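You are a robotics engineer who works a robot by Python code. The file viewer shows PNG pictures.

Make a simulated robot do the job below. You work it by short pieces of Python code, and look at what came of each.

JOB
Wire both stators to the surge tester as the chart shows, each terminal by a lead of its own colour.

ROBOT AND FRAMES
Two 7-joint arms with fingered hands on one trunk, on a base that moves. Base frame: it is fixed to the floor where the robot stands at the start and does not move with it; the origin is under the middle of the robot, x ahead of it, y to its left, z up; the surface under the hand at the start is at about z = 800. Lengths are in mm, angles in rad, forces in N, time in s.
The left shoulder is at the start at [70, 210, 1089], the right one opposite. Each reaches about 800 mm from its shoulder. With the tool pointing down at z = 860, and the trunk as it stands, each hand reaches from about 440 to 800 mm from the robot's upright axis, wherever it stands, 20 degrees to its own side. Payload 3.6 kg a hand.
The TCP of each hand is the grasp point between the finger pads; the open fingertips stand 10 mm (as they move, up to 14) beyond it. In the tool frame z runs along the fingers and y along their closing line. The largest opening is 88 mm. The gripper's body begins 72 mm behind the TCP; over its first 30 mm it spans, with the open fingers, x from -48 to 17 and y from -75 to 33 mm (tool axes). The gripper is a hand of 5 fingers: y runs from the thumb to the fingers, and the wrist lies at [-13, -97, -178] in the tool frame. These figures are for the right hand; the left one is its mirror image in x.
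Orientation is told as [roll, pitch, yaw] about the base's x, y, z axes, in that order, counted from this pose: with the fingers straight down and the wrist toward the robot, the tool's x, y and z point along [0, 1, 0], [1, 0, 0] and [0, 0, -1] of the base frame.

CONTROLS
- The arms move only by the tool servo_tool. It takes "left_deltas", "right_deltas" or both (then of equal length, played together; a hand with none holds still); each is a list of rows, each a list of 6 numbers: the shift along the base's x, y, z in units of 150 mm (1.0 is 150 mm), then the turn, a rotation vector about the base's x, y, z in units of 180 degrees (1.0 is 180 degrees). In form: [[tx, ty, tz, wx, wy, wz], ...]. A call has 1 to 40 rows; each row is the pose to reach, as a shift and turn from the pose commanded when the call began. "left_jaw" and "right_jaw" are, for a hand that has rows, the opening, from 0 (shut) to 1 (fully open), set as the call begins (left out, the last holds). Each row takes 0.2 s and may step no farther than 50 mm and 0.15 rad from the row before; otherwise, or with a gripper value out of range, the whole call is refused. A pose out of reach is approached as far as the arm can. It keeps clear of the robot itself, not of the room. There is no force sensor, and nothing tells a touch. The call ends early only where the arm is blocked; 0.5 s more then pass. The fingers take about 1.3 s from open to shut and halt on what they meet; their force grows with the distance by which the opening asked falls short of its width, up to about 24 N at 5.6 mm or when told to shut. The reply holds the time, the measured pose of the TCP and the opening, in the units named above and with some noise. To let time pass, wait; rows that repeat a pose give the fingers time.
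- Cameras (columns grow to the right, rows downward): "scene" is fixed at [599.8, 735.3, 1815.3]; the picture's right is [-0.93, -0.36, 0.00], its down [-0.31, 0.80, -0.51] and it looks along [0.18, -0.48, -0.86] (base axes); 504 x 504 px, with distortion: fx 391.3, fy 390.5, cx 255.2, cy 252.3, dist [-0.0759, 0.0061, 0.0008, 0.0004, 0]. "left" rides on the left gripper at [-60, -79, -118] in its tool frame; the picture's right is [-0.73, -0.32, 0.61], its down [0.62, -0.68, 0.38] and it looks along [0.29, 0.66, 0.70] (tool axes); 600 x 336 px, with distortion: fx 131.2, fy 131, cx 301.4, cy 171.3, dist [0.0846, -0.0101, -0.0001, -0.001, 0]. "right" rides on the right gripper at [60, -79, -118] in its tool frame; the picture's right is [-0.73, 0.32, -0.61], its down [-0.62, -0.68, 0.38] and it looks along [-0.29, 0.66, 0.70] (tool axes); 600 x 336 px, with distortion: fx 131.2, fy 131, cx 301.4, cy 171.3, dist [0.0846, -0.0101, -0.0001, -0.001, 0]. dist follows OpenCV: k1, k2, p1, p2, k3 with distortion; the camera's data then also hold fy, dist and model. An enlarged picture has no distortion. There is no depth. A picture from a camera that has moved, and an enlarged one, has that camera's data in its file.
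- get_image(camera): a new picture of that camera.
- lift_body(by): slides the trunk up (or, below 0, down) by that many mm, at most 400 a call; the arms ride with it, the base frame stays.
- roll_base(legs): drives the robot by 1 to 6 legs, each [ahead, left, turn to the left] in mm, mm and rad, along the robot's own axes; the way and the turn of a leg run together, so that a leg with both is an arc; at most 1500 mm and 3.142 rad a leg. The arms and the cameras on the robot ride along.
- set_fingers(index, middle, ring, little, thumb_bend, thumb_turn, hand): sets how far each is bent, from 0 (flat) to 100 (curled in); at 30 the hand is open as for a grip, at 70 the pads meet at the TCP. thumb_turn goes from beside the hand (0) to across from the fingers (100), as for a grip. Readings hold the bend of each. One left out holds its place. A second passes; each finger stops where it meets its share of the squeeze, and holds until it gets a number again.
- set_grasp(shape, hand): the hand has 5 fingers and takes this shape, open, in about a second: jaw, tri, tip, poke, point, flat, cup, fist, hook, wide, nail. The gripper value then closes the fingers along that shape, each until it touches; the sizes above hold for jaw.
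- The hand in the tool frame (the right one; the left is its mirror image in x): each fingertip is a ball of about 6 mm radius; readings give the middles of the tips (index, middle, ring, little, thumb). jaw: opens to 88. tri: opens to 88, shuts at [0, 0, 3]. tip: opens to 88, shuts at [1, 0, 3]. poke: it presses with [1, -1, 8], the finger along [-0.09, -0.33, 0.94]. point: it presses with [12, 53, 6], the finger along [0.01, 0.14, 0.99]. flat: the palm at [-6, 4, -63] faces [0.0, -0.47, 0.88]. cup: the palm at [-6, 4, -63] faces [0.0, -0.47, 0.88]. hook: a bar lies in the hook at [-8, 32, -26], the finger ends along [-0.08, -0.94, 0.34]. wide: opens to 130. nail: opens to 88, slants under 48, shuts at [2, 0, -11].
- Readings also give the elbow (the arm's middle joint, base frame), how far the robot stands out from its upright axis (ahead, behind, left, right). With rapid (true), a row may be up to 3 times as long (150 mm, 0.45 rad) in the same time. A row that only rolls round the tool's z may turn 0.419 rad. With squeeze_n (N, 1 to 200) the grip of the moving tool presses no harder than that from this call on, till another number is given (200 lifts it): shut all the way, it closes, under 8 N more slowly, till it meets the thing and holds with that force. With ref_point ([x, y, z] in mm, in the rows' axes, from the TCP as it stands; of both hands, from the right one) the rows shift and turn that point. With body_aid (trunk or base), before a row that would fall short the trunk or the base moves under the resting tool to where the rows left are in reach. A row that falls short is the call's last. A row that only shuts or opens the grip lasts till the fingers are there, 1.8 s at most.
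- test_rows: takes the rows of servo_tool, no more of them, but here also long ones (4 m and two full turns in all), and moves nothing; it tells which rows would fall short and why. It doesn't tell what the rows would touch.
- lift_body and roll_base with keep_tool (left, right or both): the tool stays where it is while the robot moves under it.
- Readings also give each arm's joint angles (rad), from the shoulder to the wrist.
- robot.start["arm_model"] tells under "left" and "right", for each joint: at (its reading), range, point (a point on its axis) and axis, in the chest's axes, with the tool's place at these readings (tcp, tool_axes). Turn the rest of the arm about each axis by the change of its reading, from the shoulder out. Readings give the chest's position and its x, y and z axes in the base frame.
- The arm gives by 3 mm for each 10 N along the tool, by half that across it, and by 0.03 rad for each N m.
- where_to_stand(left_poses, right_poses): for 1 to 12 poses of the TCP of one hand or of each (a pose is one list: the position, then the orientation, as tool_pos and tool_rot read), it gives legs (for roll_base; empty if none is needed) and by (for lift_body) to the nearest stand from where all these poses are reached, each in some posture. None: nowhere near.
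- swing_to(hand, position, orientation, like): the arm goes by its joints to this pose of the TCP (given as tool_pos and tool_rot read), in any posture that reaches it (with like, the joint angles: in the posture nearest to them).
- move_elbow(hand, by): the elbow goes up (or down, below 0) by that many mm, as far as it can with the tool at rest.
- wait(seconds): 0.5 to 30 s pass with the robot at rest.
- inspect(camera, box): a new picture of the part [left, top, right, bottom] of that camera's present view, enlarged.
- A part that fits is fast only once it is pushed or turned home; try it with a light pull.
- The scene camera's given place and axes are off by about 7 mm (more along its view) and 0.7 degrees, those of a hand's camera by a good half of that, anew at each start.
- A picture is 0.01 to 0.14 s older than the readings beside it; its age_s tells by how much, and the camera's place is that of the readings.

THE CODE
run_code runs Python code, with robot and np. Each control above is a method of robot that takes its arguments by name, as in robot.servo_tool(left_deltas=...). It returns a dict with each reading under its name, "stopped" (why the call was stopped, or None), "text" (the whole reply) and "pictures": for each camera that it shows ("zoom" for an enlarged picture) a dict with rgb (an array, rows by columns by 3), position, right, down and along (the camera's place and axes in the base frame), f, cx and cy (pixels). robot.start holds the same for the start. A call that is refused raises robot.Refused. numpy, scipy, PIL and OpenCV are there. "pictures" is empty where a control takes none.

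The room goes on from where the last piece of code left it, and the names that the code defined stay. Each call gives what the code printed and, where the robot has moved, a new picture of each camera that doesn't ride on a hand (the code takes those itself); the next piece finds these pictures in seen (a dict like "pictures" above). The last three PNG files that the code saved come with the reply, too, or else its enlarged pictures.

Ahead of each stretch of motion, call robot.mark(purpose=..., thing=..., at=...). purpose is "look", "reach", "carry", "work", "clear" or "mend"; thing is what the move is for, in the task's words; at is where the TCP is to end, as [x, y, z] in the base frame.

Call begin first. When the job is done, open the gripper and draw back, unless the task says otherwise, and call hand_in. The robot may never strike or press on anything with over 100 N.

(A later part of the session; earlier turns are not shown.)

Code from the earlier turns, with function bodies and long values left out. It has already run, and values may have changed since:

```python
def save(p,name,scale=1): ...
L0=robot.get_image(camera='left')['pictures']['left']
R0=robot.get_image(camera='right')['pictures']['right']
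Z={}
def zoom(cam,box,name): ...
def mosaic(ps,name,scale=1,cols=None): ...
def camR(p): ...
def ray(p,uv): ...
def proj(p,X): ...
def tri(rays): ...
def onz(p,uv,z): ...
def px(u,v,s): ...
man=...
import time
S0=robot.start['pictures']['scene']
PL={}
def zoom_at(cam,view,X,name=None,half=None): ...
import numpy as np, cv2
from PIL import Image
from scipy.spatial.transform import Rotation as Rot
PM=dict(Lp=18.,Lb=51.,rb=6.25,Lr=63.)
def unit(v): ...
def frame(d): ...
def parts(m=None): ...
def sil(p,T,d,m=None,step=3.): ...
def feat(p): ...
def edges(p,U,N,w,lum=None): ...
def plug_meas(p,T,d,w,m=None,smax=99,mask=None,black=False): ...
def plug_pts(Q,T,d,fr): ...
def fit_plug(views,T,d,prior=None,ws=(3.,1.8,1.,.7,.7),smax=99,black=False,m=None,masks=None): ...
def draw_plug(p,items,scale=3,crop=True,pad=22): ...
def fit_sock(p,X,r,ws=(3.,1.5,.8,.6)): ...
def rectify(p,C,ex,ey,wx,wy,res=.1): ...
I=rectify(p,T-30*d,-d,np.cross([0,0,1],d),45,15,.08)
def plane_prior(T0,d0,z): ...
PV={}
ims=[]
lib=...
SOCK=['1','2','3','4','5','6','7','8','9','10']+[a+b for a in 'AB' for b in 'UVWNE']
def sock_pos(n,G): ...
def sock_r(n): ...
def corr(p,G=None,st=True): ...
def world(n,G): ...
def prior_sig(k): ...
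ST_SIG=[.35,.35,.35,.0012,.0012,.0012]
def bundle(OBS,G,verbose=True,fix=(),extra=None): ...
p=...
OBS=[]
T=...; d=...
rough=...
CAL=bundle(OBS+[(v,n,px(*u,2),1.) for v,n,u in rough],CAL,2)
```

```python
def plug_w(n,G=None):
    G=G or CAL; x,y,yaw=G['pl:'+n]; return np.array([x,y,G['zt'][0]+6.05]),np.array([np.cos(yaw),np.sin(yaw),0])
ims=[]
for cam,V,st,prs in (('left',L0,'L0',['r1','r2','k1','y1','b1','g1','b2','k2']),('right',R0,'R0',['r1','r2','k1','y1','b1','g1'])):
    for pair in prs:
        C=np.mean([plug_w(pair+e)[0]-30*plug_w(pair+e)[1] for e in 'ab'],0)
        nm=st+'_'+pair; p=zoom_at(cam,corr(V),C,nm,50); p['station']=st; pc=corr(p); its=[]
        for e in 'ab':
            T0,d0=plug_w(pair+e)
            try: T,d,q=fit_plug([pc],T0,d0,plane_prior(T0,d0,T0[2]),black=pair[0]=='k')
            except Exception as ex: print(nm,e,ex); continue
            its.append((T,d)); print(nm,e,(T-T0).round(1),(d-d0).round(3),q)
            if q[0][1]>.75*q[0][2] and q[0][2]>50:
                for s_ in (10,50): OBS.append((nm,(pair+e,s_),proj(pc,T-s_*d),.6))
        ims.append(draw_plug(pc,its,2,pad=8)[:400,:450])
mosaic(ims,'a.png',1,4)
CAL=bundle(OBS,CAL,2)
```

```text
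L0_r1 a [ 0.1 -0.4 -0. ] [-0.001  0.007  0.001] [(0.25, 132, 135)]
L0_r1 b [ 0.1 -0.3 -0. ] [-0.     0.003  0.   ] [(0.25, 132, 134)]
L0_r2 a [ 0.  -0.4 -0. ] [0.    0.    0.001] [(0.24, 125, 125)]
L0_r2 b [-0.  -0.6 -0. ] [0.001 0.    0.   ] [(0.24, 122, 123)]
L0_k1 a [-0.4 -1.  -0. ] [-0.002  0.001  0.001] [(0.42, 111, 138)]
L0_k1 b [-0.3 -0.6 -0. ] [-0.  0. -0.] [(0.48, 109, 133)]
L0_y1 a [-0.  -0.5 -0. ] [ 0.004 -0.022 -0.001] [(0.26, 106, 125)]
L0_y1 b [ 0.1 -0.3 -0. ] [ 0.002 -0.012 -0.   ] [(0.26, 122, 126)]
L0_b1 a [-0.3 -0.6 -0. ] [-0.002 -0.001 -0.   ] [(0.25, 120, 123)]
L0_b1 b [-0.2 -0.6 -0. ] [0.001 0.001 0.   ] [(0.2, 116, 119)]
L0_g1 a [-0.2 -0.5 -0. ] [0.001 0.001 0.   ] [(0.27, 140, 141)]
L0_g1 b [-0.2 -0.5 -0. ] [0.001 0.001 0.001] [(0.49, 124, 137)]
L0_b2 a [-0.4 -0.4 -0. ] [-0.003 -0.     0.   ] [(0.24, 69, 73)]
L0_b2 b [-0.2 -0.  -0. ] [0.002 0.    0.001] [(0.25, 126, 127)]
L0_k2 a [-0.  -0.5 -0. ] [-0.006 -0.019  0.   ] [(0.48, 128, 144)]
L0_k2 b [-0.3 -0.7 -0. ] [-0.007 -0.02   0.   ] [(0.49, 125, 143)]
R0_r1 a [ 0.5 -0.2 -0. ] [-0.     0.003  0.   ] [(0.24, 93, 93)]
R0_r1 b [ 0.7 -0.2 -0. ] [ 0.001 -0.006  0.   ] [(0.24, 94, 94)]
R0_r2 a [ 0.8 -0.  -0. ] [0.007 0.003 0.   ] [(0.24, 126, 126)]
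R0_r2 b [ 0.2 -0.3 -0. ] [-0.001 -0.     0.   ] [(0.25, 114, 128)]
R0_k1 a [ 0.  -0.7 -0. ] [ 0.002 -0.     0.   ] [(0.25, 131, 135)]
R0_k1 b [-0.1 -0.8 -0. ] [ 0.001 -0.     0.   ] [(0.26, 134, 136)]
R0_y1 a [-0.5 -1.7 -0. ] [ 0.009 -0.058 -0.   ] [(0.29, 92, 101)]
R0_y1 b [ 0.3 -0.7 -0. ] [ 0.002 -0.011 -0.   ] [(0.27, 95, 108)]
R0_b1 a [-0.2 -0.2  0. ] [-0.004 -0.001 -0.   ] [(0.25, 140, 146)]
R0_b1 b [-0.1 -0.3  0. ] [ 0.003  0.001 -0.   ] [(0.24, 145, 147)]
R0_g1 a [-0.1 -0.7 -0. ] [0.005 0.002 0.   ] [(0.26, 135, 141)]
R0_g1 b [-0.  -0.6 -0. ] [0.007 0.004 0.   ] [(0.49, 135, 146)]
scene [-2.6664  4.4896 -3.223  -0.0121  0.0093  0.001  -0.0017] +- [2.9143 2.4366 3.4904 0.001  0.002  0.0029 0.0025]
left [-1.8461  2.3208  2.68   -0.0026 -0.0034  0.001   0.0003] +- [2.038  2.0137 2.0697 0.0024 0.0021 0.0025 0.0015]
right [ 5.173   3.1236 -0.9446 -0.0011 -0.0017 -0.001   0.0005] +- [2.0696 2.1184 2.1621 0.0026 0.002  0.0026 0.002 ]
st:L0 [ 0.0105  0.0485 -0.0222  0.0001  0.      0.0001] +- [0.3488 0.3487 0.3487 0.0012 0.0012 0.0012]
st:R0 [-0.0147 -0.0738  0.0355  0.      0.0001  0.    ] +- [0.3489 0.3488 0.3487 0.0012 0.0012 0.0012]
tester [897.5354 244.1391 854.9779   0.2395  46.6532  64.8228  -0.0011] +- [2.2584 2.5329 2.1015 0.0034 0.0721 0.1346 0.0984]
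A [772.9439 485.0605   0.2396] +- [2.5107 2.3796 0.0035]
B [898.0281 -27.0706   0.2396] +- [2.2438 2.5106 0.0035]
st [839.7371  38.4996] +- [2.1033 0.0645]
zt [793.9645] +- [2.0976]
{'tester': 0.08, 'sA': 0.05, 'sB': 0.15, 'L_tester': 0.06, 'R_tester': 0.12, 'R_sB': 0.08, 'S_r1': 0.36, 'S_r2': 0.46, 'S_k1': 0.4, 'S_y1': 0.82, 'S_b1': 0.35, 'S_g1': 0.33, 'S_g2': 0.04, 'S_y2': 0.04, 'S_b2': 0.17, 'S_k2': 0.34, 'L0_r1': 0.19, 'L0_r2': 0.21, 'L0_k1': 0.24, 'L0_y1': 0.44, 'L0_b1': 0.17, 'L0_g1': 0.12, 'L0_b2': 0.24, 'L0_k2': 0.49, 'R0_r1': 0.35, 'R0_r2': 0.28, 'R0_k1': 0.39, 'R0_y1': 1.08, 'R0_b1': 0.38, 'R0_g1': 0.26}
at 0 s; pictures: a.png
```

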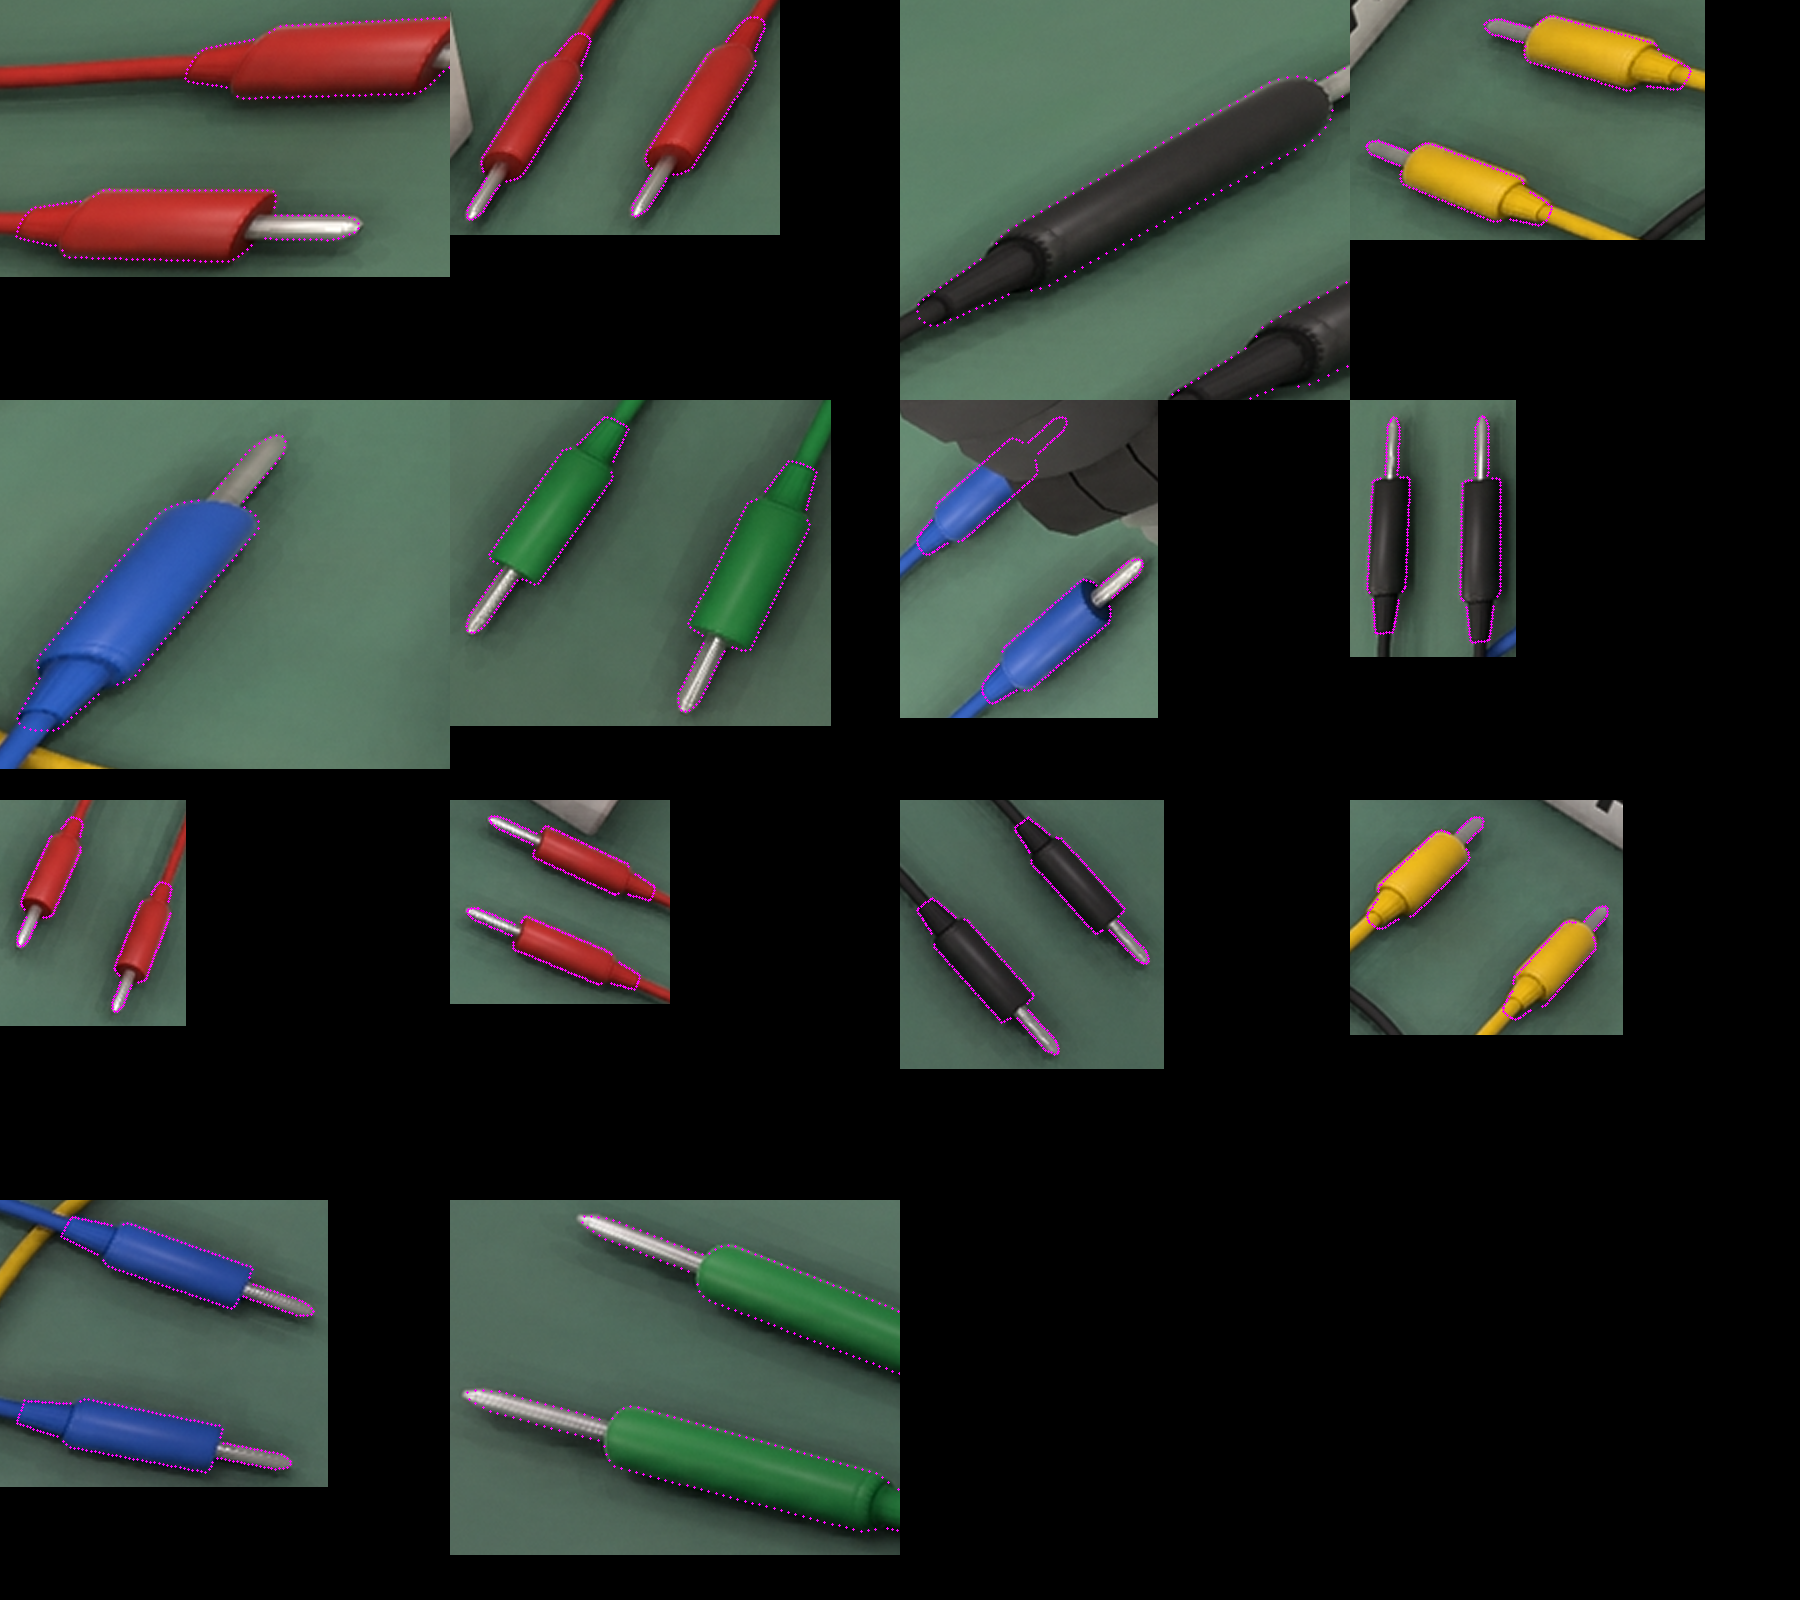

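```python
lib=r'''
AM=robot.start['arm_model']
RB=np.array([[0,1,0],[1,0,0],[0,0,-1.]]).T
def rpy2R(rpy): return Rot.from_euler('xyz',rpy).as_matrix()@RB
def R2rpy(R): return Rot.from_matrix(R@RB.T).as_euler('xyz')
def rod(a,t):
    K=np.array([[0,-a[2],a[1]],[a[2],0,-a[0]],[-a[1],a[0],0]]); return np.eye(3)+np.sin(t)*K+(1-np.cos(t))*K@K
KIN={h:dict(at=np.array(m['at']),rng=np.array(m['range']),pt=np.array(m['point']),ax=np.array([unit(a) for a in m['axis']]),tcp=np.array(m['tcp']),R=Rot.from_matrix(np.array(m['tool_axes']).T).as_matrix()) for h,m in AM.items()}
def fk(h,q):
    K=KIN[h]; R=np.eye(3); t=np.zeros(3); P=[];A=[]
    for i in range(7):
        P.append(R@K['pt'][i]+t); A.append(R@K['ax'][i]); Ri=rod(K['ax'][i],q[i]-K['at'][i]); t=t+R@(K['pt'][i]-Ri@K['pt'][i]); R=R@Ri
    return R@K['tcp']+t,R@K['R'],np.array(P),np.array(A)
def rotvec(R):
    v=np.array([R[2,1]-R[1,2],R[0,2]-R[2,0],R[1,0]-R[0,1]])/2; s=np.linalg.norm(v); c=(np.trace(R)-1)/2
    return v*np.arctan2(s,c)/s if s>1e-6 else (v if c>0 else Rot.from_matrix(R).as_rotvec())
def ik(h,p,R,q0,n=60,ns=.15):
    K=KIN[h]; q=np.array(q0,float); lo,hi=K['rng'].T; mid=(lo+hi)/2; half=(hi-lo)/2
    for it in range(n):
        x,Rx,P,A=fk(h,q); e=np.r_[(p-x)/300,rotvec(R@Rx.T)]; J=np.r_[np.cross(A,x-P).T/300,A.T]
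        Ji=J.T@np.linalg.inv(J@J.T+1e-3*np.eye(6)); u=(q-mid)/half; g=-u**5/half*ns*(it<n-8)
        dq=Ji@e+(np.eye(7)-Ji@J)@g; m=abs(dq).max()
        if m>.4: dq*=.4/m
        q=np.clip(q+dq,lo,hi)
        if m<2e-4: break
    x,Rx,P,A=fk(h,q); err=np.linalg.norm(p-x)+300*np.linalg.norm(rotvec(R@Rx.T))
    return q,err,np.minimum(q-lo,hi-q).min(),P
def Rz(a): return rod([0,0,1.],a)
def to_chest(stand,p,R):
    x,y,hd,z=stand; Q=Rz(hd); return Q.T@(p-[x,y,z]),Q.T@R
SGN={'right':1.,'left':-1.}
def pick_R(h,yaw,beta):
    d=np.array([np.cos(yaw),np.sin(yaw),0]); z=d*np.sin(beta)-np.array([0,0,np.cos(beta)]); x=SGN[h]*(d*np.cos(beta)+np.array([0,0,np.sin(beta)]))
    return np.stack([x,np.cross(z,x),z],1)
def ins_R(h,yaw,beta): return pick_R(h,yaw,beta-np.pi/2+2*(np.pi/2-beta)) if False else rod(np.array([-np.sin(yaw),np.cos(yaw),0]),np.pi/2)@pick_R(h,yaw,beta)
'''
open('lib3.py','w').write(lib); exec(lib)
print(pick_R('right',np.pi/2,np.pi/4).round(2)); print(ins_R('right',0,np.pi/4).round(2))
```

```text
[[ 0.    1.    0.  ]
 [ 0.71 -0.    0.71]
 [ 0.71  0.   -0.71]]
[[ 0.71  0.   -0.71]
 [ 0.   -1.    0.  ]
 [-0.71  0.   -0.71]]
at 0 s; pictures: none, as the robot has not moved
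```

```python
TY=CAL['tester'][3]; U_=np.array([np.cos(TY),np.sin(TY),0]); V_=np.array([-np.sin(TY),np.cos(TY),0]); UP=np.array([0,0,1.])
def stand(u,v,z=1089,dh=0): P=u*U_+v*V_; return (P[0],P[1],TY+dh,z)
def ins_R(h,az,beta): # az: horizontal heading of tool z
    return rod(np.array([-np.sin(az+np.pi),np.cos(az+np.pi),0]),np.pi/2)@pick_R(h,az+np.pi,beta)
rng=np.random.default_rng(0)
def best_ik(h,st,p,R,seeds=None,n=4):
    pc,Rc=to_chest(st,p,R); K=KIN[h]; out=[]
    S=list(seeds or [])+[K['at'],np.array([.6,.9,-.5 if h=='left' else .5,1.5,0,0,0])]+[rng.uniform(*K['rng'].T) for _ in range(n)]
    for s_ in S:
        q,e,m,P=ik(h,pc,Rc,s_,40)
        if e<2: out.append((m,q,P))
    return max(out,key=lambda t:t[0]) if out else None
b=np.radians(42)
t0=time.time()
for h in ('right','left'):
    for stn in (stand(200,0),stand(200,0,1189),stand(280,0,1189)):
        print(h,np.round(stn,2))
        for n in ['AU','AE','1','5','8','BU','BE']:
            row=[]
            for az in (-60,-40,-20,0,20,40,60):
                r=best_ik(h,stn,sock_pos(n,CAL)+[0,0,25],ins_R(h,TY+np.radians(az),b),n=1); row.append('%.2f'%r[0] if r else ' -- ')
            print('  %3s'%n,*row)
print(time.time()-t0)
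```

```text
right [ 194.29   47.44    0.24 1089.  ]
   AU  --   --   --   --   --   --   -- 
   AE  --   --   --  0.13 0.09  --   -- 
    1  --   --  0.16 0.25  --   --   -- 
    5 0.23 0.40 0.66 0.83 0.58  --   -- 
    8 0.05 0.18 0.44 0.76 0.16 0.40  -- 
   BU 0.08 0.33 0.67 0.11 0.51 0.08  -- 
   BE 0.28 0.60 0.81  --   --   --   -- 
right [ 194.29   47.44    0.24 1189.  ]
   AU  --   --   --   --   --   --   -- 
   AE  --   --   --   --   --   --   -- 
    1  --   --   --   --   --   --   -- 
    5 0.26 0.47 0.68 0.17  --   --   -- 
    8 0.12 0.34 0.55 0.72 0.40 0.33  -- 
   BU 0.34 0.60 0.90 0.47 0.60  --   -- 
   BE 0.49 0.82 0.86 0.71 0.10  --   -- 
right [ 272.01   66.42    0.24 1189.  ]
   AU  --   --   --   --   --   --   -- 
   AE  --   --  0.07 0.24 0.32 0.21  -- 
    1  --  0.10 0.30 0.46 0.45  --   -- 
    5 0.23 0.39 0.67 0.85 0.91 0.31  -- 
    8 0.12 0.32 0.44 0.75 0.37 0.75 0.19
   BU 0.22 0.40 0.72 0.63 0.78 0.31  -- 
   BE 0.36 0.73 0.85 0.83 0.37 0.04  -- 
left [ 194.29   47.44    0.24 1089.  ]
   AU  --   --  0.04 0.70 0.90 0.86 0.60
   AE  --  0.00 0.61 0.91 0.92 0.65 0.33
    1  --   --  0.54 0.89 0.92 0.67 0.40
    5  --   --   --  0.46 0.39 0.20  -- 
    8  --  0.43 0.33 0.67 0.72 0.43 0.23
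   BU  --   --  0.21 0.35 0.22  --   -- 
   BE  --   --   --   --   --   --   -- 
left [ 194.29   47.44    0.24 1189.  ]
   AU  --   --   --  0.67 0.67 1.03 0.71
   AE  --   --  0.59 0.55 0.93 0.71 0.41
    1  --   --   --  0.41 0.83 0.72 0.51
    5  --   --   --  0.22 0.27  --   -- 
    8  --  0.37 0.51 0.85 0.73 0.50 0.26
   BU  --   --  0.07 0.24 0.11  --   -- 
   BE  --   --   --   --   --   --   -- 
left [ 272.01   66.42    0.24 1189.  ]
   AU  --   --  0.35 0.87 0.58 0.81 0.54
   AE  --  0.33 0.83 0.50 0.73 0.55 0.20
    1  --  0.31 0.66 0.45 0.82 0.54 0.26
    5  --  0.43 0.35 0.63 0.51 0.34 0.10
    8 0.22 0.74 0.41 0.83 0.61 0.27 0.10
   BU  --  0.37 0.39 0.44 0.28 0.09  -- 
   BE  --   --   --   --   --   --   -- 
17.35447096824646
at 0 s; pictures: none, as the robot has not moved
```

```python
GS=36.
def grasp_pt(n): T,d=plug_w(n); return T-GS*d,np.arctan2(d[1],d[0])
t0=time.time()
for n in ['r1a','r2b','k1a','y1a','b1a','g1a','g2a','y2a','b2a','k2a']:
    p,yaw=grasp_pt(n); print(n,'u,v',round(p@U_),round(p@V_),'yaw',round(np.degrees(yaw-TY)))
    for h in ('right','left'):
        row=[]
        for u,z in ((220,1140),(100,1140)):
            for v in (-450,-300,-150,0,150,300):
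                r=best_ik(h,stand(u,v,z),p,pick_R(h,yaw,b),n=2); row.append('%.2f'%r[0] if r else ' -- ')
            row.append('|')
        print('  %5s'%h,*row)
print(time.time()-t0)
```

```text
r1a u,v 694 -502 yaw -186
  right  --   --   --   --   --   --  |  --   --   --   --   --   --  |
   left  --   --   --   --   --   --  |  --   --   --   --   --   --  |
r2b u,v 760 -351 yaw 101
  right 0.75 0.54 0.51 0.37  --   --  | 0.26 0.50 0.39  --   --   --  |
   left  --   --   --   --   --   --  |  --   --   --   --   --   --  |
k1a u,v 589 -453 yaw -116
  right  --   --  0.00 0.04  --   --  |  --   --   --   --   --   --  |
   left 0.43 0.65 0.27  --   --   --  | 0.68 0.63 0.12  --   --   --  |
y1a u,v 751 -278 yaw -5
  right  --   --  0.00 0.16 0.04 0.37 |  --   --   --  0.22 0.20 0.65 |
   left 0.13  --   --   --   --   --  | 0.09 0.00  --   --   --   --  |
b1a u,v 556 -291 yaw -86
  right  --   --   --   --  0.00 0.32 |  --   --   --   --  0.08 0.19 |
   left 0.14 0.15 0.36 0.16  --   --  | 0.47 0.48 0.45 0.18  --   --  |
g1a u,v 618 -39 yaw 97
  right  --  0.25 0.38 0.35 0.43 0.53 |  --  0.21 0.65 0.78 0.52 0.46 |
   left  --   --   --   --   --   --  |  --   --   --   --   --   --  |
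g2a u,v 689 176 yaw 98
  right  --   --  0.02 0.40 0.50 0.50 |  --   --   --  0.25 0.51 0.47 |
   left  --   --   --   --   --   --  |  --   --   --   --   --   --  |
y2a u,v 590 196 yaw -90
  right  --   --   --   --   --   --  |  --   --   --   --   --   --  |
   left  --  0.58 0.62 0.30 0.22 0.36 |  --  0.39 0.73 0.67 0.60 0.64 |
b2a u,v 679 273 yaw -96
  right  --   --   --   --   --   --  |  --   --   --   --   --   --  |
   left  --   --  0.38 0.76 0.55 0.59 |  --   --  0.30 0.70 0.73 0.85 |
k2a u,v 717 379 yaw -31
  right  --   --   --   --   --   --  |  --   --   --   --   --   --  |
   left  --  0.80 0.50 0.37 0.34 0.23 |  --   --  0.87 0.47 0.34 0.26 |
16.752767324447632
at 0 s; pictures: none, as the robot has not moved
```

```python
p,yaw=grasp_pt('g2b')
robot.mark(purpose='reach',thing='green lead, first plug',at=[float(x) for x in p.round()])
r=robot.set_grasp(shape='tip',hand='right'); print(r['text'])
save(zoom('scene',[385,0,504,119],'handR'),'a.png',2)
save(zoom('right',[250,120,370,260],'R_fing'),'c.png',2)
```

```text
time_s: 0.9
left_tool_pos: [537.3, 185.0, 1102.2]
left_tool_rot: [-0.002, 0.001, -0.001]
left_gripper_width: 87.5
left_shape: jaw
left_bend: [30.0, 30.0, 30.0, 30.0, 30.0, 97.0]
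left_fingertips: [[-5.4, 48.8, 1.7], [10.2, 50.2, 3.0], [22.7, 50.1, 0.3], [35.9, 47.6, -15.9], [0.1, -50.2, 0.9]]
left_joint angles: [2.145, 0.84, -1.693, 1.81, 1.482, -1.412, 0.979]
left_elbow: [262.6, 418.9, 1209.4]
right_tool_pos: [502.8, -265.7, 1139.3]
right_tool_rot: [0.001, 0.002, 0.001]
right_gripper_width: 88.4
right_shape: tip
right_bend: [31.0, 90.0, 92.0, 93.0, 33.0, 97.0]
right_fingertips: [[-0.2, 48.9, 1.4], [-7.0, -2.7, -36.2], [-21.8, -6.5, -41.6], [-30.9, -7.9, -46.8], [-0.3, -49.4, 1.2]]
right_joint angles: [-0.267, 2.313, 0.613, 1.834, 1.916, -1.066, 0.705]
right_elbow: [152.0, -423.0, 1293.3]
trunk travel left (down, up): [-625.0, 315.0]
robot x, y, heading: [1.2, 2.0, -0.001]
stands out: [602.0, 267.0, 487.0, 505.0]
chest position: [2.5, 0.6, 1088.8]
chest axes: [[1.0, 0.0, -0.0024], [0.0, 1.0, 0.0002], [0.0024, -0.0002, 1.0]]
at 1 s; pictures: scene, a.png, c.png
```

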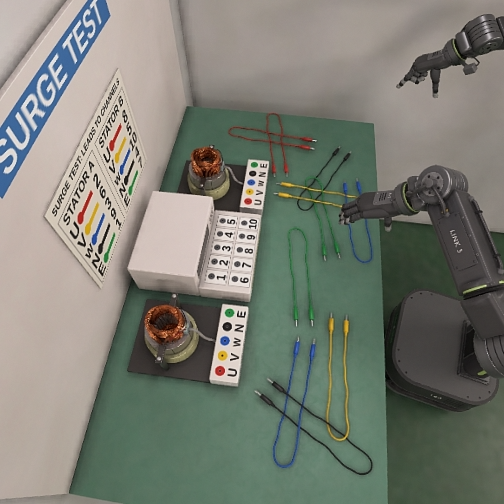

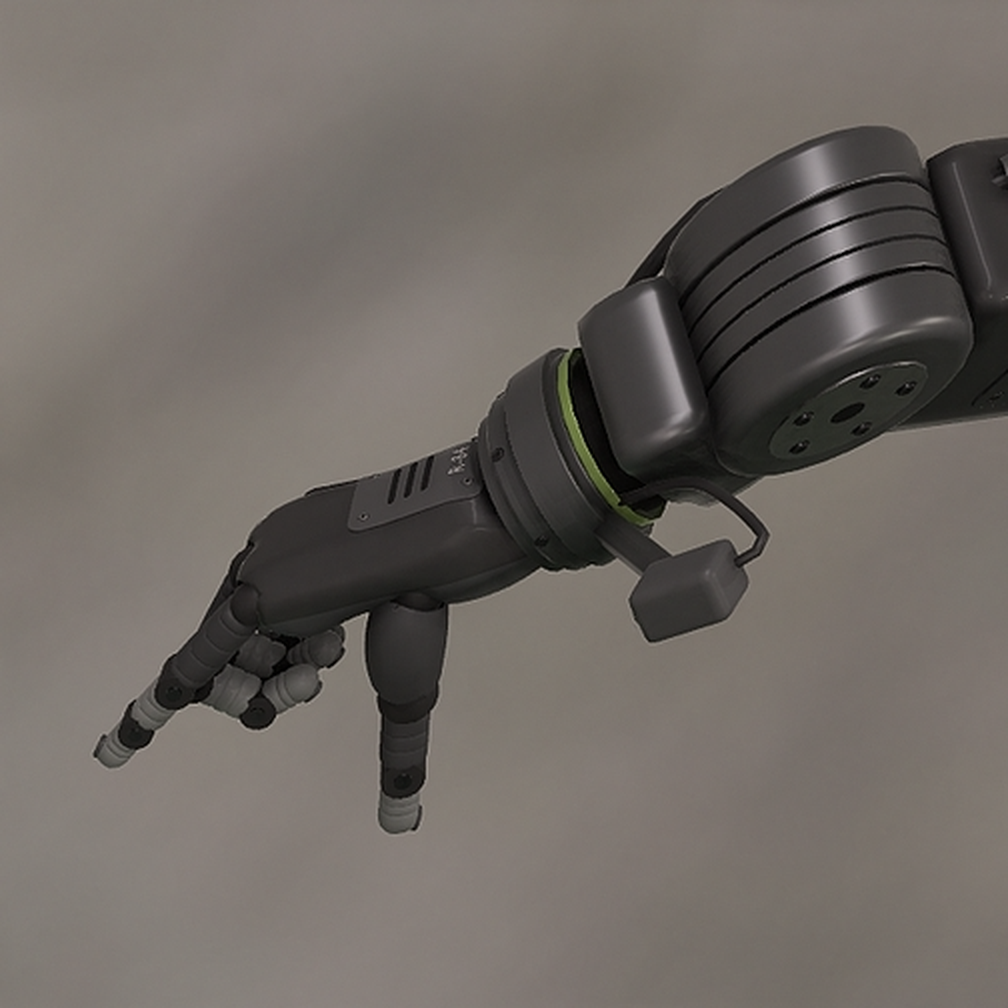

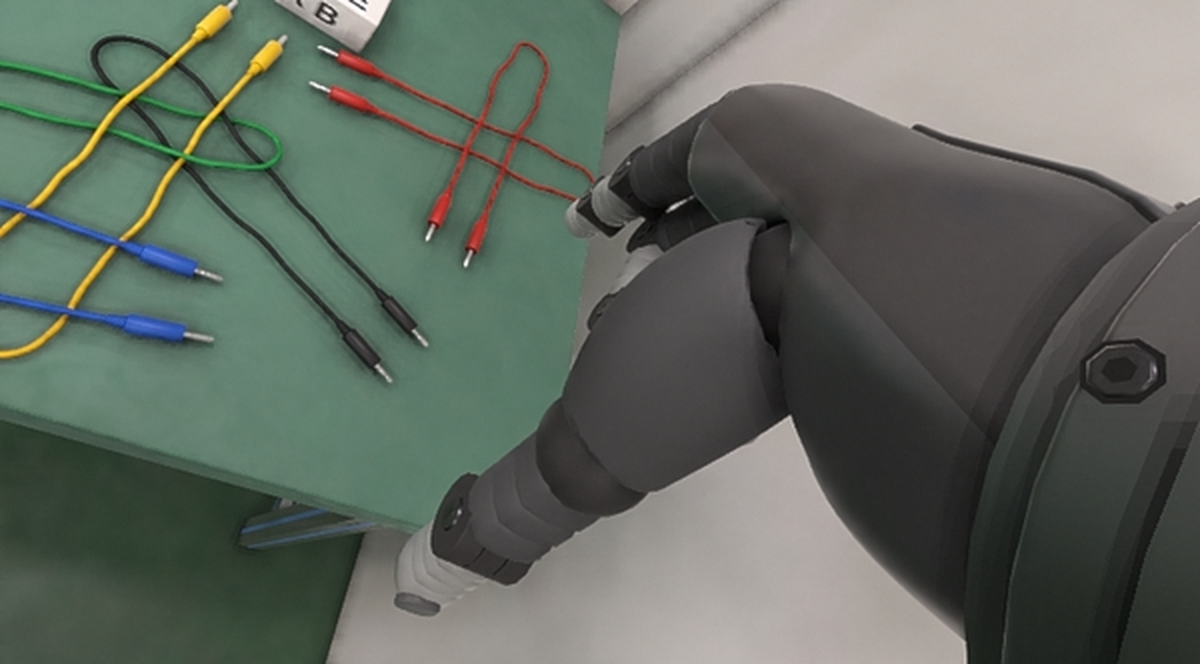

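```python
lib=r'''
from scipy.spatial.transform import Slerp
LAST={}
def upd(r):
    LAST.update({k:v for k,v in r.items() if k not in('pictures',)}); return r
def pose(h): return np.array(LAST[h+'_tool_pos'],float),rpy2R(LAST[h+'_tool_rot'])
def joints(h): return np.array(LAST[h+'_joint angles'])
def cur_stand():
    x,y,hd=LAST['robot x, y, heading']; return (x,y,hd,LAST['chest position'][2])
def slerp(R0,R1,t): return Rot.from_rotvec(rotvec(R1@R0.T)*t).as_matrix()@R0
def dense(way,blend=30.):
    # way: list of (p,R); polyline, corners rounded by smoothing
    P=[];Q=[]
    for (p0,R0),(p1,R1) in zip(way[:-1],way[1:]):
        L=max(np.linalg.norm(p1-p0),np.linalg.norm(rotvec(R1@R0.T))*300); n=max(1,int(np.ceil(L/2)))
        for t in np.arange(n)/n: P.append(p0+(p1-p0)*t); Q.append(Rot.from_matrix(slerp(R0,R1,t)).as_quat())
    P.append(way[-1][0]); Q.append(Rot.from_matrix(way[-1][1]).as_quat()); P=np.array(P); Q=np.array(Q)
    for i in range(1,len(Q)):
        if Q[i]@Q[i-1]<0: Q[i]=-Q[i]
    if blend and len(way)>2:
        X=np.c_[P,Q]; Y=X.copy(); k=int(blend/2)
        for i in range(len(X)):
            w=min(k,i,len(X)-1-i); Y[i]=X[i-w:i+w+1].mean(0)
        P,Q=Y[:,:3],Y[:,3:]
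    return P,Rot.from_quat(Q)
def timed(way,v=42.,w=.13,v0=10.,v1=8.,acc=14.,blend=30.,n=None):
    P,Q=dense(way,blend); ds=np.maximum(np.linalg.norm(np.diff(P,axis=0),axis=1),(Q[1:]*Q[:-1].inv()).magnitude()*v/w)+1e-9
    s=np.r_[0,np.cumsum(ds)]; sm=(s[1:]+s[:-1])/2
    vel=np.minimum(v,np.minimum(np.sqrt(v0**2+2*acc*sm),np.sqrt(v1**2+2*acc*.6*(s[-1]-sm)))); t=np.r_[0,np.cumsum(ds/vel)]
    N=max(n or 1,int(np.ceil(t[-1]))); tt=np.linspace(0,t[-1],N+1)[1:]
    return list(zip(np.stack([np.interp(tt,t,P[:,k]) for k in range(3)],1),Slerp(t,Q)(np.minimum(tt,t[-1])).as_matrix()))
def rows_of(h,seq,ref=None):
    p0,R0=ref or pose(h); out=[]
    for p,R in seq: out.append([float(x) for x in np.r_[(p-p0)/150,Rot.from_matrix(R@R0.T).as_rotvec()/np.pi]])
    return out
def sim(h,seq,st=None,q=None):
    st=st or cur_stand(); q=joints(h) if q is None else q; worst=0; mm=9; ez=9999; Qs=[]
    for p,R in seq:
        q,e,m,P=ik(h,*to_chest(st,p,R),q,14,.1); worst=max(worst,e); mm=min(mm,m); ez=min(ez,P[3][2]+st[3]); Qs.append(q)
    return dict(err=round(worst,1),margin=round(mm,2),end=round(m,2),elbow_min=round(ez),q=q)
def brief(h):
    p,R=pose(h); print(h,'t',LAST['time_s'],'p',p,'w',LAST[h+'_gripper_width'],'tips',LAST[h+'_fingertips'][0],LAST[h+'_fingertips'][4],'elbow',LAST[h+'_elbow'],'q',np.round(joints(h),2),'chest z',LAST['chest position'][2],'stopped',LAST['stopped'])
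def plan(ways,**kw):
    seqs={h:timed([pose(h)]+w,**kw) for h,w in ways.items()}; n=max(len(s) for s in seqs.values())
    return {h:timed([pose(h)]+w,n=n,**kw) for h,w in ways.items()}
def test(seqs):
    r=robot.test_rows(**{h+'_deltas':rows_of(h,s) for h,s in seqs.items()}); return r
def play(seqs,jaws=None,**kw):
    a={h+'_deltas':rows_of(h,s) for h,s in seqs.items()}
    for h,j in (jaws or {}).items(): a[h+'_jaw']=float(j)
    r=upd(robot.servo_tool(**a,**kw))
    for h,s in seqs.items():
        p,R=pose(h); print('rows',len(s),'off',(p-s[-1][0]).round(1),np.round(rotvec(R@s[-1][1].T),3),end=' '); brief(h)
    return r
def leg_to(st):
    x,y,hd,_=cur_stand(); d=(Rz(-hd)@np.array([st[0]-x,st[1]-y,0]))[:2]; th=st[2]-hd
    if abs(th)>1e-4:
        V=np.array([[np.sin(th),np.cos(th)-1],[1-np.cos(th),np.sin(th)]])/th; d=np.linalg.solve(V,d)
    return [float(d[0]),float(d[1]),float(th)]
def mark(purpose,thing,at): robot.mark(purpose=purpose,thing=thing,at=[float(round(x)) for x in at])
'''
open('lib4.py','w').write(lib); exec(lib); upd(r)
BETA=np.radians(38); GS=37.
def carried(h,st):
    p,R=pose(h); x,y,hd,z=cur_stand(); pc,Rc=to_chest((x,y,hd,z),p,R); return Rz(st[2])@pc+[st[0],st[1],st[3]],Rz(st[2])@Rc
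def chain(h,st,jobs,start=None,q=None):
    cur=start or carried(h,st); q=joints(h) if q is None else q; out=[]
    for nm,az in jobs:
        if nm in SOCK: p=sock_pos(nm,CAL)+[0,0,20]; R=ins_R(h,TY+np.radians(az),BETA)
        else: p,yaw=grasp_pt(nm); R=pick_R(h,yaw,BETA)
        s=sim(h,timed([cur,(cur[0]+[0,0,70*(cur[0][2]<1000)],cur[1]),(p+[0,0,70],R),(p,R)]),st,q); q=s['q']; cur=(p,R)
        out.append('%s e%.0f m%.2f/%.2f z%d'%(nm,s['err'],s['margin'],s['end'],s['elbow_min']))
    return ' | '.join(out)
for u,v,z in ((230,130,1089),(230,130,1150),(230,200,1150),(260,200,1150),(260,130,1200)):
    st=stand(u,v,z); print(u,v,z)
    print('  R',chain('right',st,[('g2a',0),('1',10),('g2b',0),('AE',10)]))
    print('  L',chain('left',st,[('b2a',0),('3',0),('b2b',0),('AW',0)]))
```

```text
230 130 1089
  R g2a e216 m0.00/0.00 z1180 | 1 e285 m0.00/0.00 z1180 | g2b e261 m0.00/0.00 z1179 | AE e339 m0.00/0.00 z1180
  L b2a e0 m0.08/0.39 z1044 | 3 e0 m0.31/0.45 z1050 | b2b e0 m0.15/0.25 z1016 | AW e0 m0.16/0.88 z1021
230 130 1150
  R g2a e320 m0.00/0.00 z1239 | 1 e400 m0.00/0.00 z1239 | g2b e372 m0.00/0.00 z1238 | AE e408 m0.00/0.00 z1239
  L b2a e0 m0.08/0.52 z1070 | 3 e0 m0.34/0.35 z1080 | b2b e0 m0.25/0.39 z1041 | AW e0 m0.25/0.92 z1050
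230 200 1150
  R g2a e236 m0.00/0.00 z1227 | 1 e287 m0.00/0.00 z1237 | g2b e260 m0.00/0.00 z1236 | AE e314 m0.00/0.00 z1236
  L b2a e0 m0.08/0.50 z1047 | 3 e0 m0.07/0.07 z1055 | b2b e0 m0.12/0.36 z997 | AW e0 m0.23/0.85 z1004
260 200 1150
  R g2a e228 m0.00/0.00 z1226 | 1 e348 m0.00/0.00 z1237 | g2b e288 m0.00/0.00 z1235 | AE e282 m0.00/0.00 z1236
  L b2a e0 m0.08/0.40 z1046 | 3 e0 m0.22/0.22 z1054 | b2b e0 m0.13/0.27 z995 | AW e0 m0.13/0.83 z1001
260 130 1200
  R g2a e412 m0.00/0.00 z1288 | 1 e381 m0.00/0.00 z1288 | g2b e416 m0.00/0.00 z1287 | AE e450 m0.00/0.00 z1288
  L b2a e0 m0.08/0.56 z1089 | 3 e0 m0.39/0.42 z1100 | b2b e0 m0.27/0.44 z1067 | AW e0 m0.26/0.79 z1077
at 1 s; pictures: none, as the robot has not moved
```

```python
for u,v,z in ((230,130,1089),(230,200,1089),(260,200,1089),(230,200,1150),(230,260,1089)):
    st=stand(u,v,z); print(u,v,z)
    p,yaw=grasp_pt('g2a'); R=pick_R('right',yaw,BETA); q=best_ik('right',st,p+[0,0,70],R)[1]
    print('  R',q.round(2),chain('right',st,[('g2a',0),('1',10),('g2b',0),('AE',10),('AU',10),('2',0)],(p+[0,0,70],R),q))
    print('  L',chain('left',st,[('b2a',0),('3',0),('b2b',0),('AW',0),('y2a',0),('6',0),('AV',0),('k2a',0),('9',0),('AN',0)]))
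```

```text
230 130 1089
  R [ 1.48  0.63 -1.78  2.11  0.61 -0.79  1.99] g2a e0 m0.37/0.50 z996 | 1 e0 m0.01/0.18 z1003 | g2b e0 m0.13/0.35 z958 | AE e0 m0.28/0.55 z965 | AU e0 m0.16/0.16 z1064 | 2 e0 m0.18/0.88 z1052
  L b2a e0 m0.08/0.39 z1044 | 3 e0 m0.31/0.45 z1050 | b2b e0 m0.15/0.25 z1016 | AW e0 m0.16/0.88 z1021 | y2a e52 m0.00/0.04 z938 | 6 e44 m0.00/0.89 z944 | AV e0 m0.81/0.91 z1045 | k2a e67 m0.00/0.00 z925 | 9 e67 m0.00/0.41 z961 | AN e0 m0.34/0.53 z1095
230 200 1089
  R [ 1.05  0.86 -1.29  2.18  0.78 -0.87  1.51] g2a e0 m0.29/0.43 z957 | 1 e0 m0.36/0.83 z964 | g2b e0 m0.19/0.28 z938 | AE e0 m0.20/0.84 z945 | AU e0 m0.46/0.46 z1023 | 2 e0 m0.47/0.95 z1019
  L b2a e0 m0.08/0.37 z1024 | 3 e0 m0.19/0.19 z1031 | b2b e0 m0.13/0.22 z973 | AW e0 m0.14/0.87 z980 | y2a e3 m0.00/0.10 z907 | 6 e0 m0.01/0.67 z912 | AV e0 m0.55/0.67 z1076 | k2a e104 m0.00/0.11 z789 | 9 e8 m0.00/0.20 z789 | AN e0 m0.21/0.85 z982
260 200 1089
  R [ 0.61  0.74 -0.83  2.29  0.73 -1.13  1.29] g2a e0 m0.18/0.33 z906 | 1 e0 m0.25/0.85 z912 | g2b e0 m0.09/0.18 z926 | AE e0 m0.10/0.87 z932 | AU e0 m0.51/0.51 z1015 | 2 e0 m0.52/1.01 z1023
  L b2a e0 m0.08/0.26 z1023 | 3 e0 m0.18/0.28 z1030 | b2b e0 m0.02/0.12 z975 | AW e0 m0.03/0.73 z982 | y2a e68 m0.00/0.02 z904 | 6 e57 m0.00/0.71 z908 | AV e0 m0.55/0.69 z1073 | k2a e113 m0.00/0.11 z785 | 9 e14 m0.00/0.25 z789 | AN e0 m0.25/0.75 z975
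230 200 1150
  R [ 0.37  0.56 -0.65  2.1   0.67 -1.09  0.98] g2a e0 m0.24/0.56 z913 | 1 e0 m0.44/0.79 z917 | g2b e0 m0.29/0.42 z933 | AE e0 m0.29/0.86 z938 | AU e0 m0.41/0.41 z1041 | 2 e0 m0.43/1.01 z1045
  L b2a e0 m0.08/0.50 z1047 | 3 e0 m0.07/0.07 z1055 | b2b e0 m0.12/0.36 z997 | AW e0 m0.23/0.85 z1004 | y2a e0 m0.11/0.25 z915 | 6 e0 m0.11/0.65 z918 | AV e0 m0.63/0.73 z1078 | k2a e0 m0.02/0.23 z843 | 9 e0 m0.04/0.17 z843 | AN e0 m0.18/0.99 z1028
230 260 1089
  R [ 1.57  1.05 -1.89  2.2  -2.32  0.53 -1.5 ] g2a e0 m0.28/0.35 z1023 | 1 e716 m0.00/0.00 z998 | g2b e703 m0.00/0.26 z1004 | AE e0 m0.00/0.02 z1013 | AU e0 m0.07/0.18 z1111 | 2 e0 m0.08/0.14 z1126
  L b2a e0 m0.08/0.39 z1010 | 3 e195 m0.00/0.00 z1017 | b2b e2081 m0.00/0.00 z1046 | AW e2004 m0.00/0.00 z1229 | y2a e1939 m0.00/0.00 z1289 | 6 e2067 m0.00/0.00 z1219 | AV e1885 m0.00/0.00 z1356 | k2a e2006 m0.00/0.00 z1332 | 9 e2058 m0.00/0.00 z1322 | AN e1978 m0.00/0.00 z1364
at 1 s; pictures: none, as the robot has not moved
```

```python
p,yaw=grasp_pt('g2a'); mark('reach','green lead, first plug',p)
st=stand(220,170); leg=leg_to(st); print(np.round(st,3),leg)
r=upd(robot.roll_base(legs=[leg])); print(r['text']); print(r['pictures'].keys())
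```

```text
[ 173.393  217.336    0.24  1089.   ] [197.06284284424245, 193.7877212573769, 0.2405038539126439]
time_s: 3.5
left_tool_pos: [648.3, 518.6, 1102.6]
left_tool_rot: [0.001, 0.002, 0.234]
left_gripper_width: 87.5
left_shape: jaw
left_bend: [30.0, 30.0, 30.0, 30.0, 30.0, 97.0]
left_fingertips: [[-5.4, 48.8, 1.7], [10.2, 50.2, 3.0], [22.7, 50.1, 0.3], [35.9, 47.6, -15.9], [0.1, -50.2, 0.9]]
left_joint angles: [2.145, 0.84, -1.693, 1.81, 1.482, -1.412, 0.981]
left_elbow: [328.0, 686.1, 1211.5]
right_tool_pos: [718.1, 72.9, 1138.6]
right_tool_rot: [0.001, 0.002, 0.233]
right_gripper_width: 88.4
right_shape: tip
right_bend: [31.0, 93.0, 95.0, 96.0, 30.0, 97.0]
right_fingertips: [[-0.2, 48.9, 1.4], [-7.6, -2.7, -38.8], [-21.6, -5.9, -46.1], [-30.5, -6.9, -52.6], [-0.3, -49.4, 1.2]]
right_joint angles: [-0.267, 2.311, 0.611, 1.836, 1.915, -1.066, 0.705]
right_elbow: [412.2, -163.5, 1291.8]
trunk travel left (down, up): [-625.0, 315.0]
robot x, y, heading: [167.7, 217.5, 0.237]
stands out: [601.0, 267.0, 487.0, 505.0]
chest position: [170.0, 214.9, 1089.0]
chest axes: [[0.9729, 0.2313, -0.002], [-0.2313, 0.9729, 0.0005], [0.0021, 0.0, 1.0]]
dict_keys([])
at 4 s; pictures: scene
```

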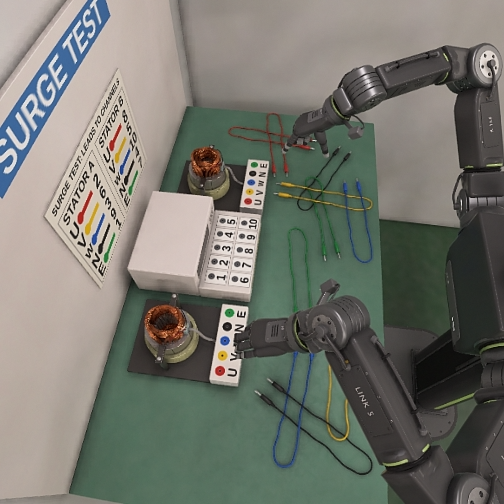

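```python
lib=r'''
NST=[0]; VIEW={}
def station(cam):
    NST[0]+=1; st='%s%d'%(cam[0].upper(),NST[0]); r=upd(robot.get_image(camera=cam)); V=r['pictures'][cam]; V.update(cam=cam,station=st,tool=pose(cam)); Z[st]=V; VIEW[cam]=V; CAL['st:'+st]=np.zeros(6); return V
def inview(V,X,m=8):
    c=(X-V['position'])@camR(V)
    if c[2]<20 or np.hypot(c[0],c[1])/c[2]>2.1: return False
    u=proj(V,X); H,W=V['rgb'].shape[:2]; return m<u[0]<W-m and m<u[1]<H-m
def look(V,X,name=None,half=None):
    p=zoom_at(V['cam'],corr(V),X,name,half); p['station']=V.get('station')
    if 'tool' in V: p['tool']=V['tool']
    return p
def survey(V,socks=SOCK,plugs=(),w=4.,add=True,skip=()):
    st=V['station']; done=set(skip); out=[]; k=0; new=[]
    for n in socks:
        X=sock_pos(n,CAL)
        if n in done or not inview(corr(V),X): continue
        k+=1; nm='%s_s%d_%d'%(st,k,len(Z)); p=look(V,X,nm,55); pc=corr(p)
        for m in socks:
            Y=sock_pos(m,CAL)
            if m in done or not inview(pc,Y,28): continue
            done.add(m); f=fit_sock(pc,Y,sock_r(m),(w,w/2,1.,.6))
            if f and f[3]>=54 and abs(f[2]/sock_r(m)-1)<.06:
                new.append((nm,m,f[0],.35)); out.append('%s(%.1f,%.1f)'%(m,*(f[1]-Y)[:2]))
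        done.add(n)
    for n in plugs:
        T0,d0=plug_w(n)
        if not inview(corr(V),T0-30*d0,15): continue
        nm='%s_%s_%d'%(st,n,len(Z)); p=look(V,T0-30*d0,nm,55); pc=corr(p)
        try: T,d,q=fit_plug([pc],T0,d0,plane_prior(T0,d0,T0[2]),ws=(w,w*.6,1.5,1.,.7),black=n[0]=='k')
        except Exception as ex: continue
        if q[0][1]>.8*q[0][2] and q[0][2]>80 and np.linalg.norm(d-d0)<.04:
            out.append('%s(%.1f,%.1f)'%(n,*(T-T0)[:2])); new+=[(nm,(n,s_),proj(pc,T-s_*d),.8) for s_ in (10,50)]
    print(st,*out)
    if add: OBS.extend(new)
    return new
'''
open('lib5.py','w').write(lib); exec(lib)
ALLP=[a+e for a in ['r1','r2','y1','b1','g1','g2','y2','b2'] for e in 'ab']
for cam in ('left','right'):
    V=station(cam); survey(V,plugs=ALLP); save(V,cam+'.png',2)
    p,R=V['tool']; print((V['position']-p)@R, (R.T@camR(V)).round(4).T)
CAL=bundle(OBS,CAL,2)
```

```text
L1 AU(-2.0,-5.4) AV(-2.0,-5.4) AW(-2.0,-5.4) AN(-2.0,-5.3) AE(-2.0,-5.3) b2a(-1.5,-5.2)
[ -59.0822836   -79.21571847 -118.20094633] [[-0.7261 -0.322   0.6075]
 [ 0.6235 -0.6808  0.3844]
 [ 0.2898  0.6579  0.6951]]
R2 1(-1.3,-2.6) 2(-1.3,-2.7) 3(-1.3,-2.8) 6(-1.4,-2.7) 7(-1.4,-2.8) 4(-1.3,-2.8) 5(-1.4,-2.8) 8(-1.4,-2.8) 9(-1.4,-2.9) 10(-1.4,-2.9) AU(-1.6,-1.7) AV(-1.6,-1.9) AW(-1.5,-2.1) AN(-1.5,-2.2) AE(-1.5,-2.4) BU(-1.5,-2.7) BV(-1.5,-2.7) BW(-1.5,-2.7) r1a(-1.4,-2.2) r1b(-1.4,-2.5) r2b(-1.3,-2.5) g1a(-1.6,-2.9) g1b(-1.6,-3.1) g2a(-1.7,-2.7) g2b(-1.8,-2.8)
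[  59.23896363  -78.29442892 -117.88446712] [[-0.7258  0.3226 -0.6076]
 [-0.6239 -0.6807  0.3839]
 [-0.2897  0.6577  0.6953]]
scene [-4.4688 -0.5486  2.68   -0.0118  0.0092  0.0019 -0.0014] +- [1.918  2.0449 3.1227 0.0007 0.0013 0.0016 0.0023]
left [-1.2143 -3.3795  5.3685 -0.0021 -0.0048  0.0017 -0.0001] +- [1.947  1.6802 1.9075 0.0017 0.0016 0.0015 0.0012]
right [ 7.8226  0.8988  3.02   -0.0021  0.     -0.0009  0.0009] +- [1.8512 2.0499 1.9602 0.0015 0.0014 0.0016 0.0015]
st:L0 [-0.0838 -0.3767 -0.2642 -0.0014  0.001  -0.0006] +- [0.3289 0.3275 0.3054 0.001  0.001  0.001 ]
st:R0 [-0.2346 -0.3501  0.233   0.0006  0.0002  0.0003] +- [0.3269 0.3219 0.3004 0.0009 0.001  0.0009]
tester [901.1345 239.3619 856.1876   0.2387  46.4716  64.5913  -0.012 ] +- [1.9069 2.2534 2.0595 0.0019 0.0581 0.115  0.0812]
A [777.1197 479.5094   0.239 ] +- [1.7911 2.0962 0.002 ]
B [901.3857 -30.7515   0.239 ] +- [2.0619 2.3004 0.0022]
st [841.1119  38.3651] +- [2.062  0.0511]
zt [795.3809] +- [2.0623]
st:L1 [ 0.0755  0.4099  0.2409  0.0018 -0.0007  0.0007] +- [0.3304 0.3279 0.3056 0.001  0.001  0.001 ]
st:R2 [ 0.2207  0.3136 -0.201  -0.0006 -0.0003 -0.0003] +- [0.3275 0.3198 0.2998 0.0009 0.001  0.0009]
{'tester': 0.09, 'sA': 0.1, 'sB': 0.17, 'L_tester': 0.08, 'R_tester': 0.12, 'R_sB': 0.08, 'S_r1': 0.43, 'S_r2': 0.53, 'S_k1': 0.51, 'S_y1': 0.94, 'S_b1': 0.48, 'S_g1': 0.42, 'S_g2': 0.28, 'S_y2': 0.16, 'S_b2': 0.17, 'S_k2': 0.22, 'L0_r1': 0.3, 'L0_r2': 0.26, 'L0_k1': 0.41, 'L0_y1': 0.49, 'L0_b1': 0.31, 'L0_g1': 0.21, 'L0_b2': 0.3, 'L0_k2': 0.55, 'R0_r1': 0.48, 'R0_r2': 0.38, 'R0_k1': 0.38, 'R0_y1': 0.99, 'R0_b1': 0.49, 'R0_g1': 0.41, 'L1_s4_46': 0.1, 'L1_s5_47': 0.1, 'L1_b2a_51': 0.4, 'R2_s1_54': 0.09, 'R2_s2_55': 0.08, 'R2_s3_56': 0.1, 'R2_s4_57': 0.06, 'R2_s5_58': 0.06, 'R2_r1a_59': 0.26, 'R2_r1b_60':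 0.29, 'R2_r2b_62': 0.17, 'R2_g1a_65': 0.38, 'R2_g1b_66': 0.38, 'R2_g2a_67': 0.45, 'R2_g2b_68': 0.52}
at 4 s; pictures: left.png, right.png
```

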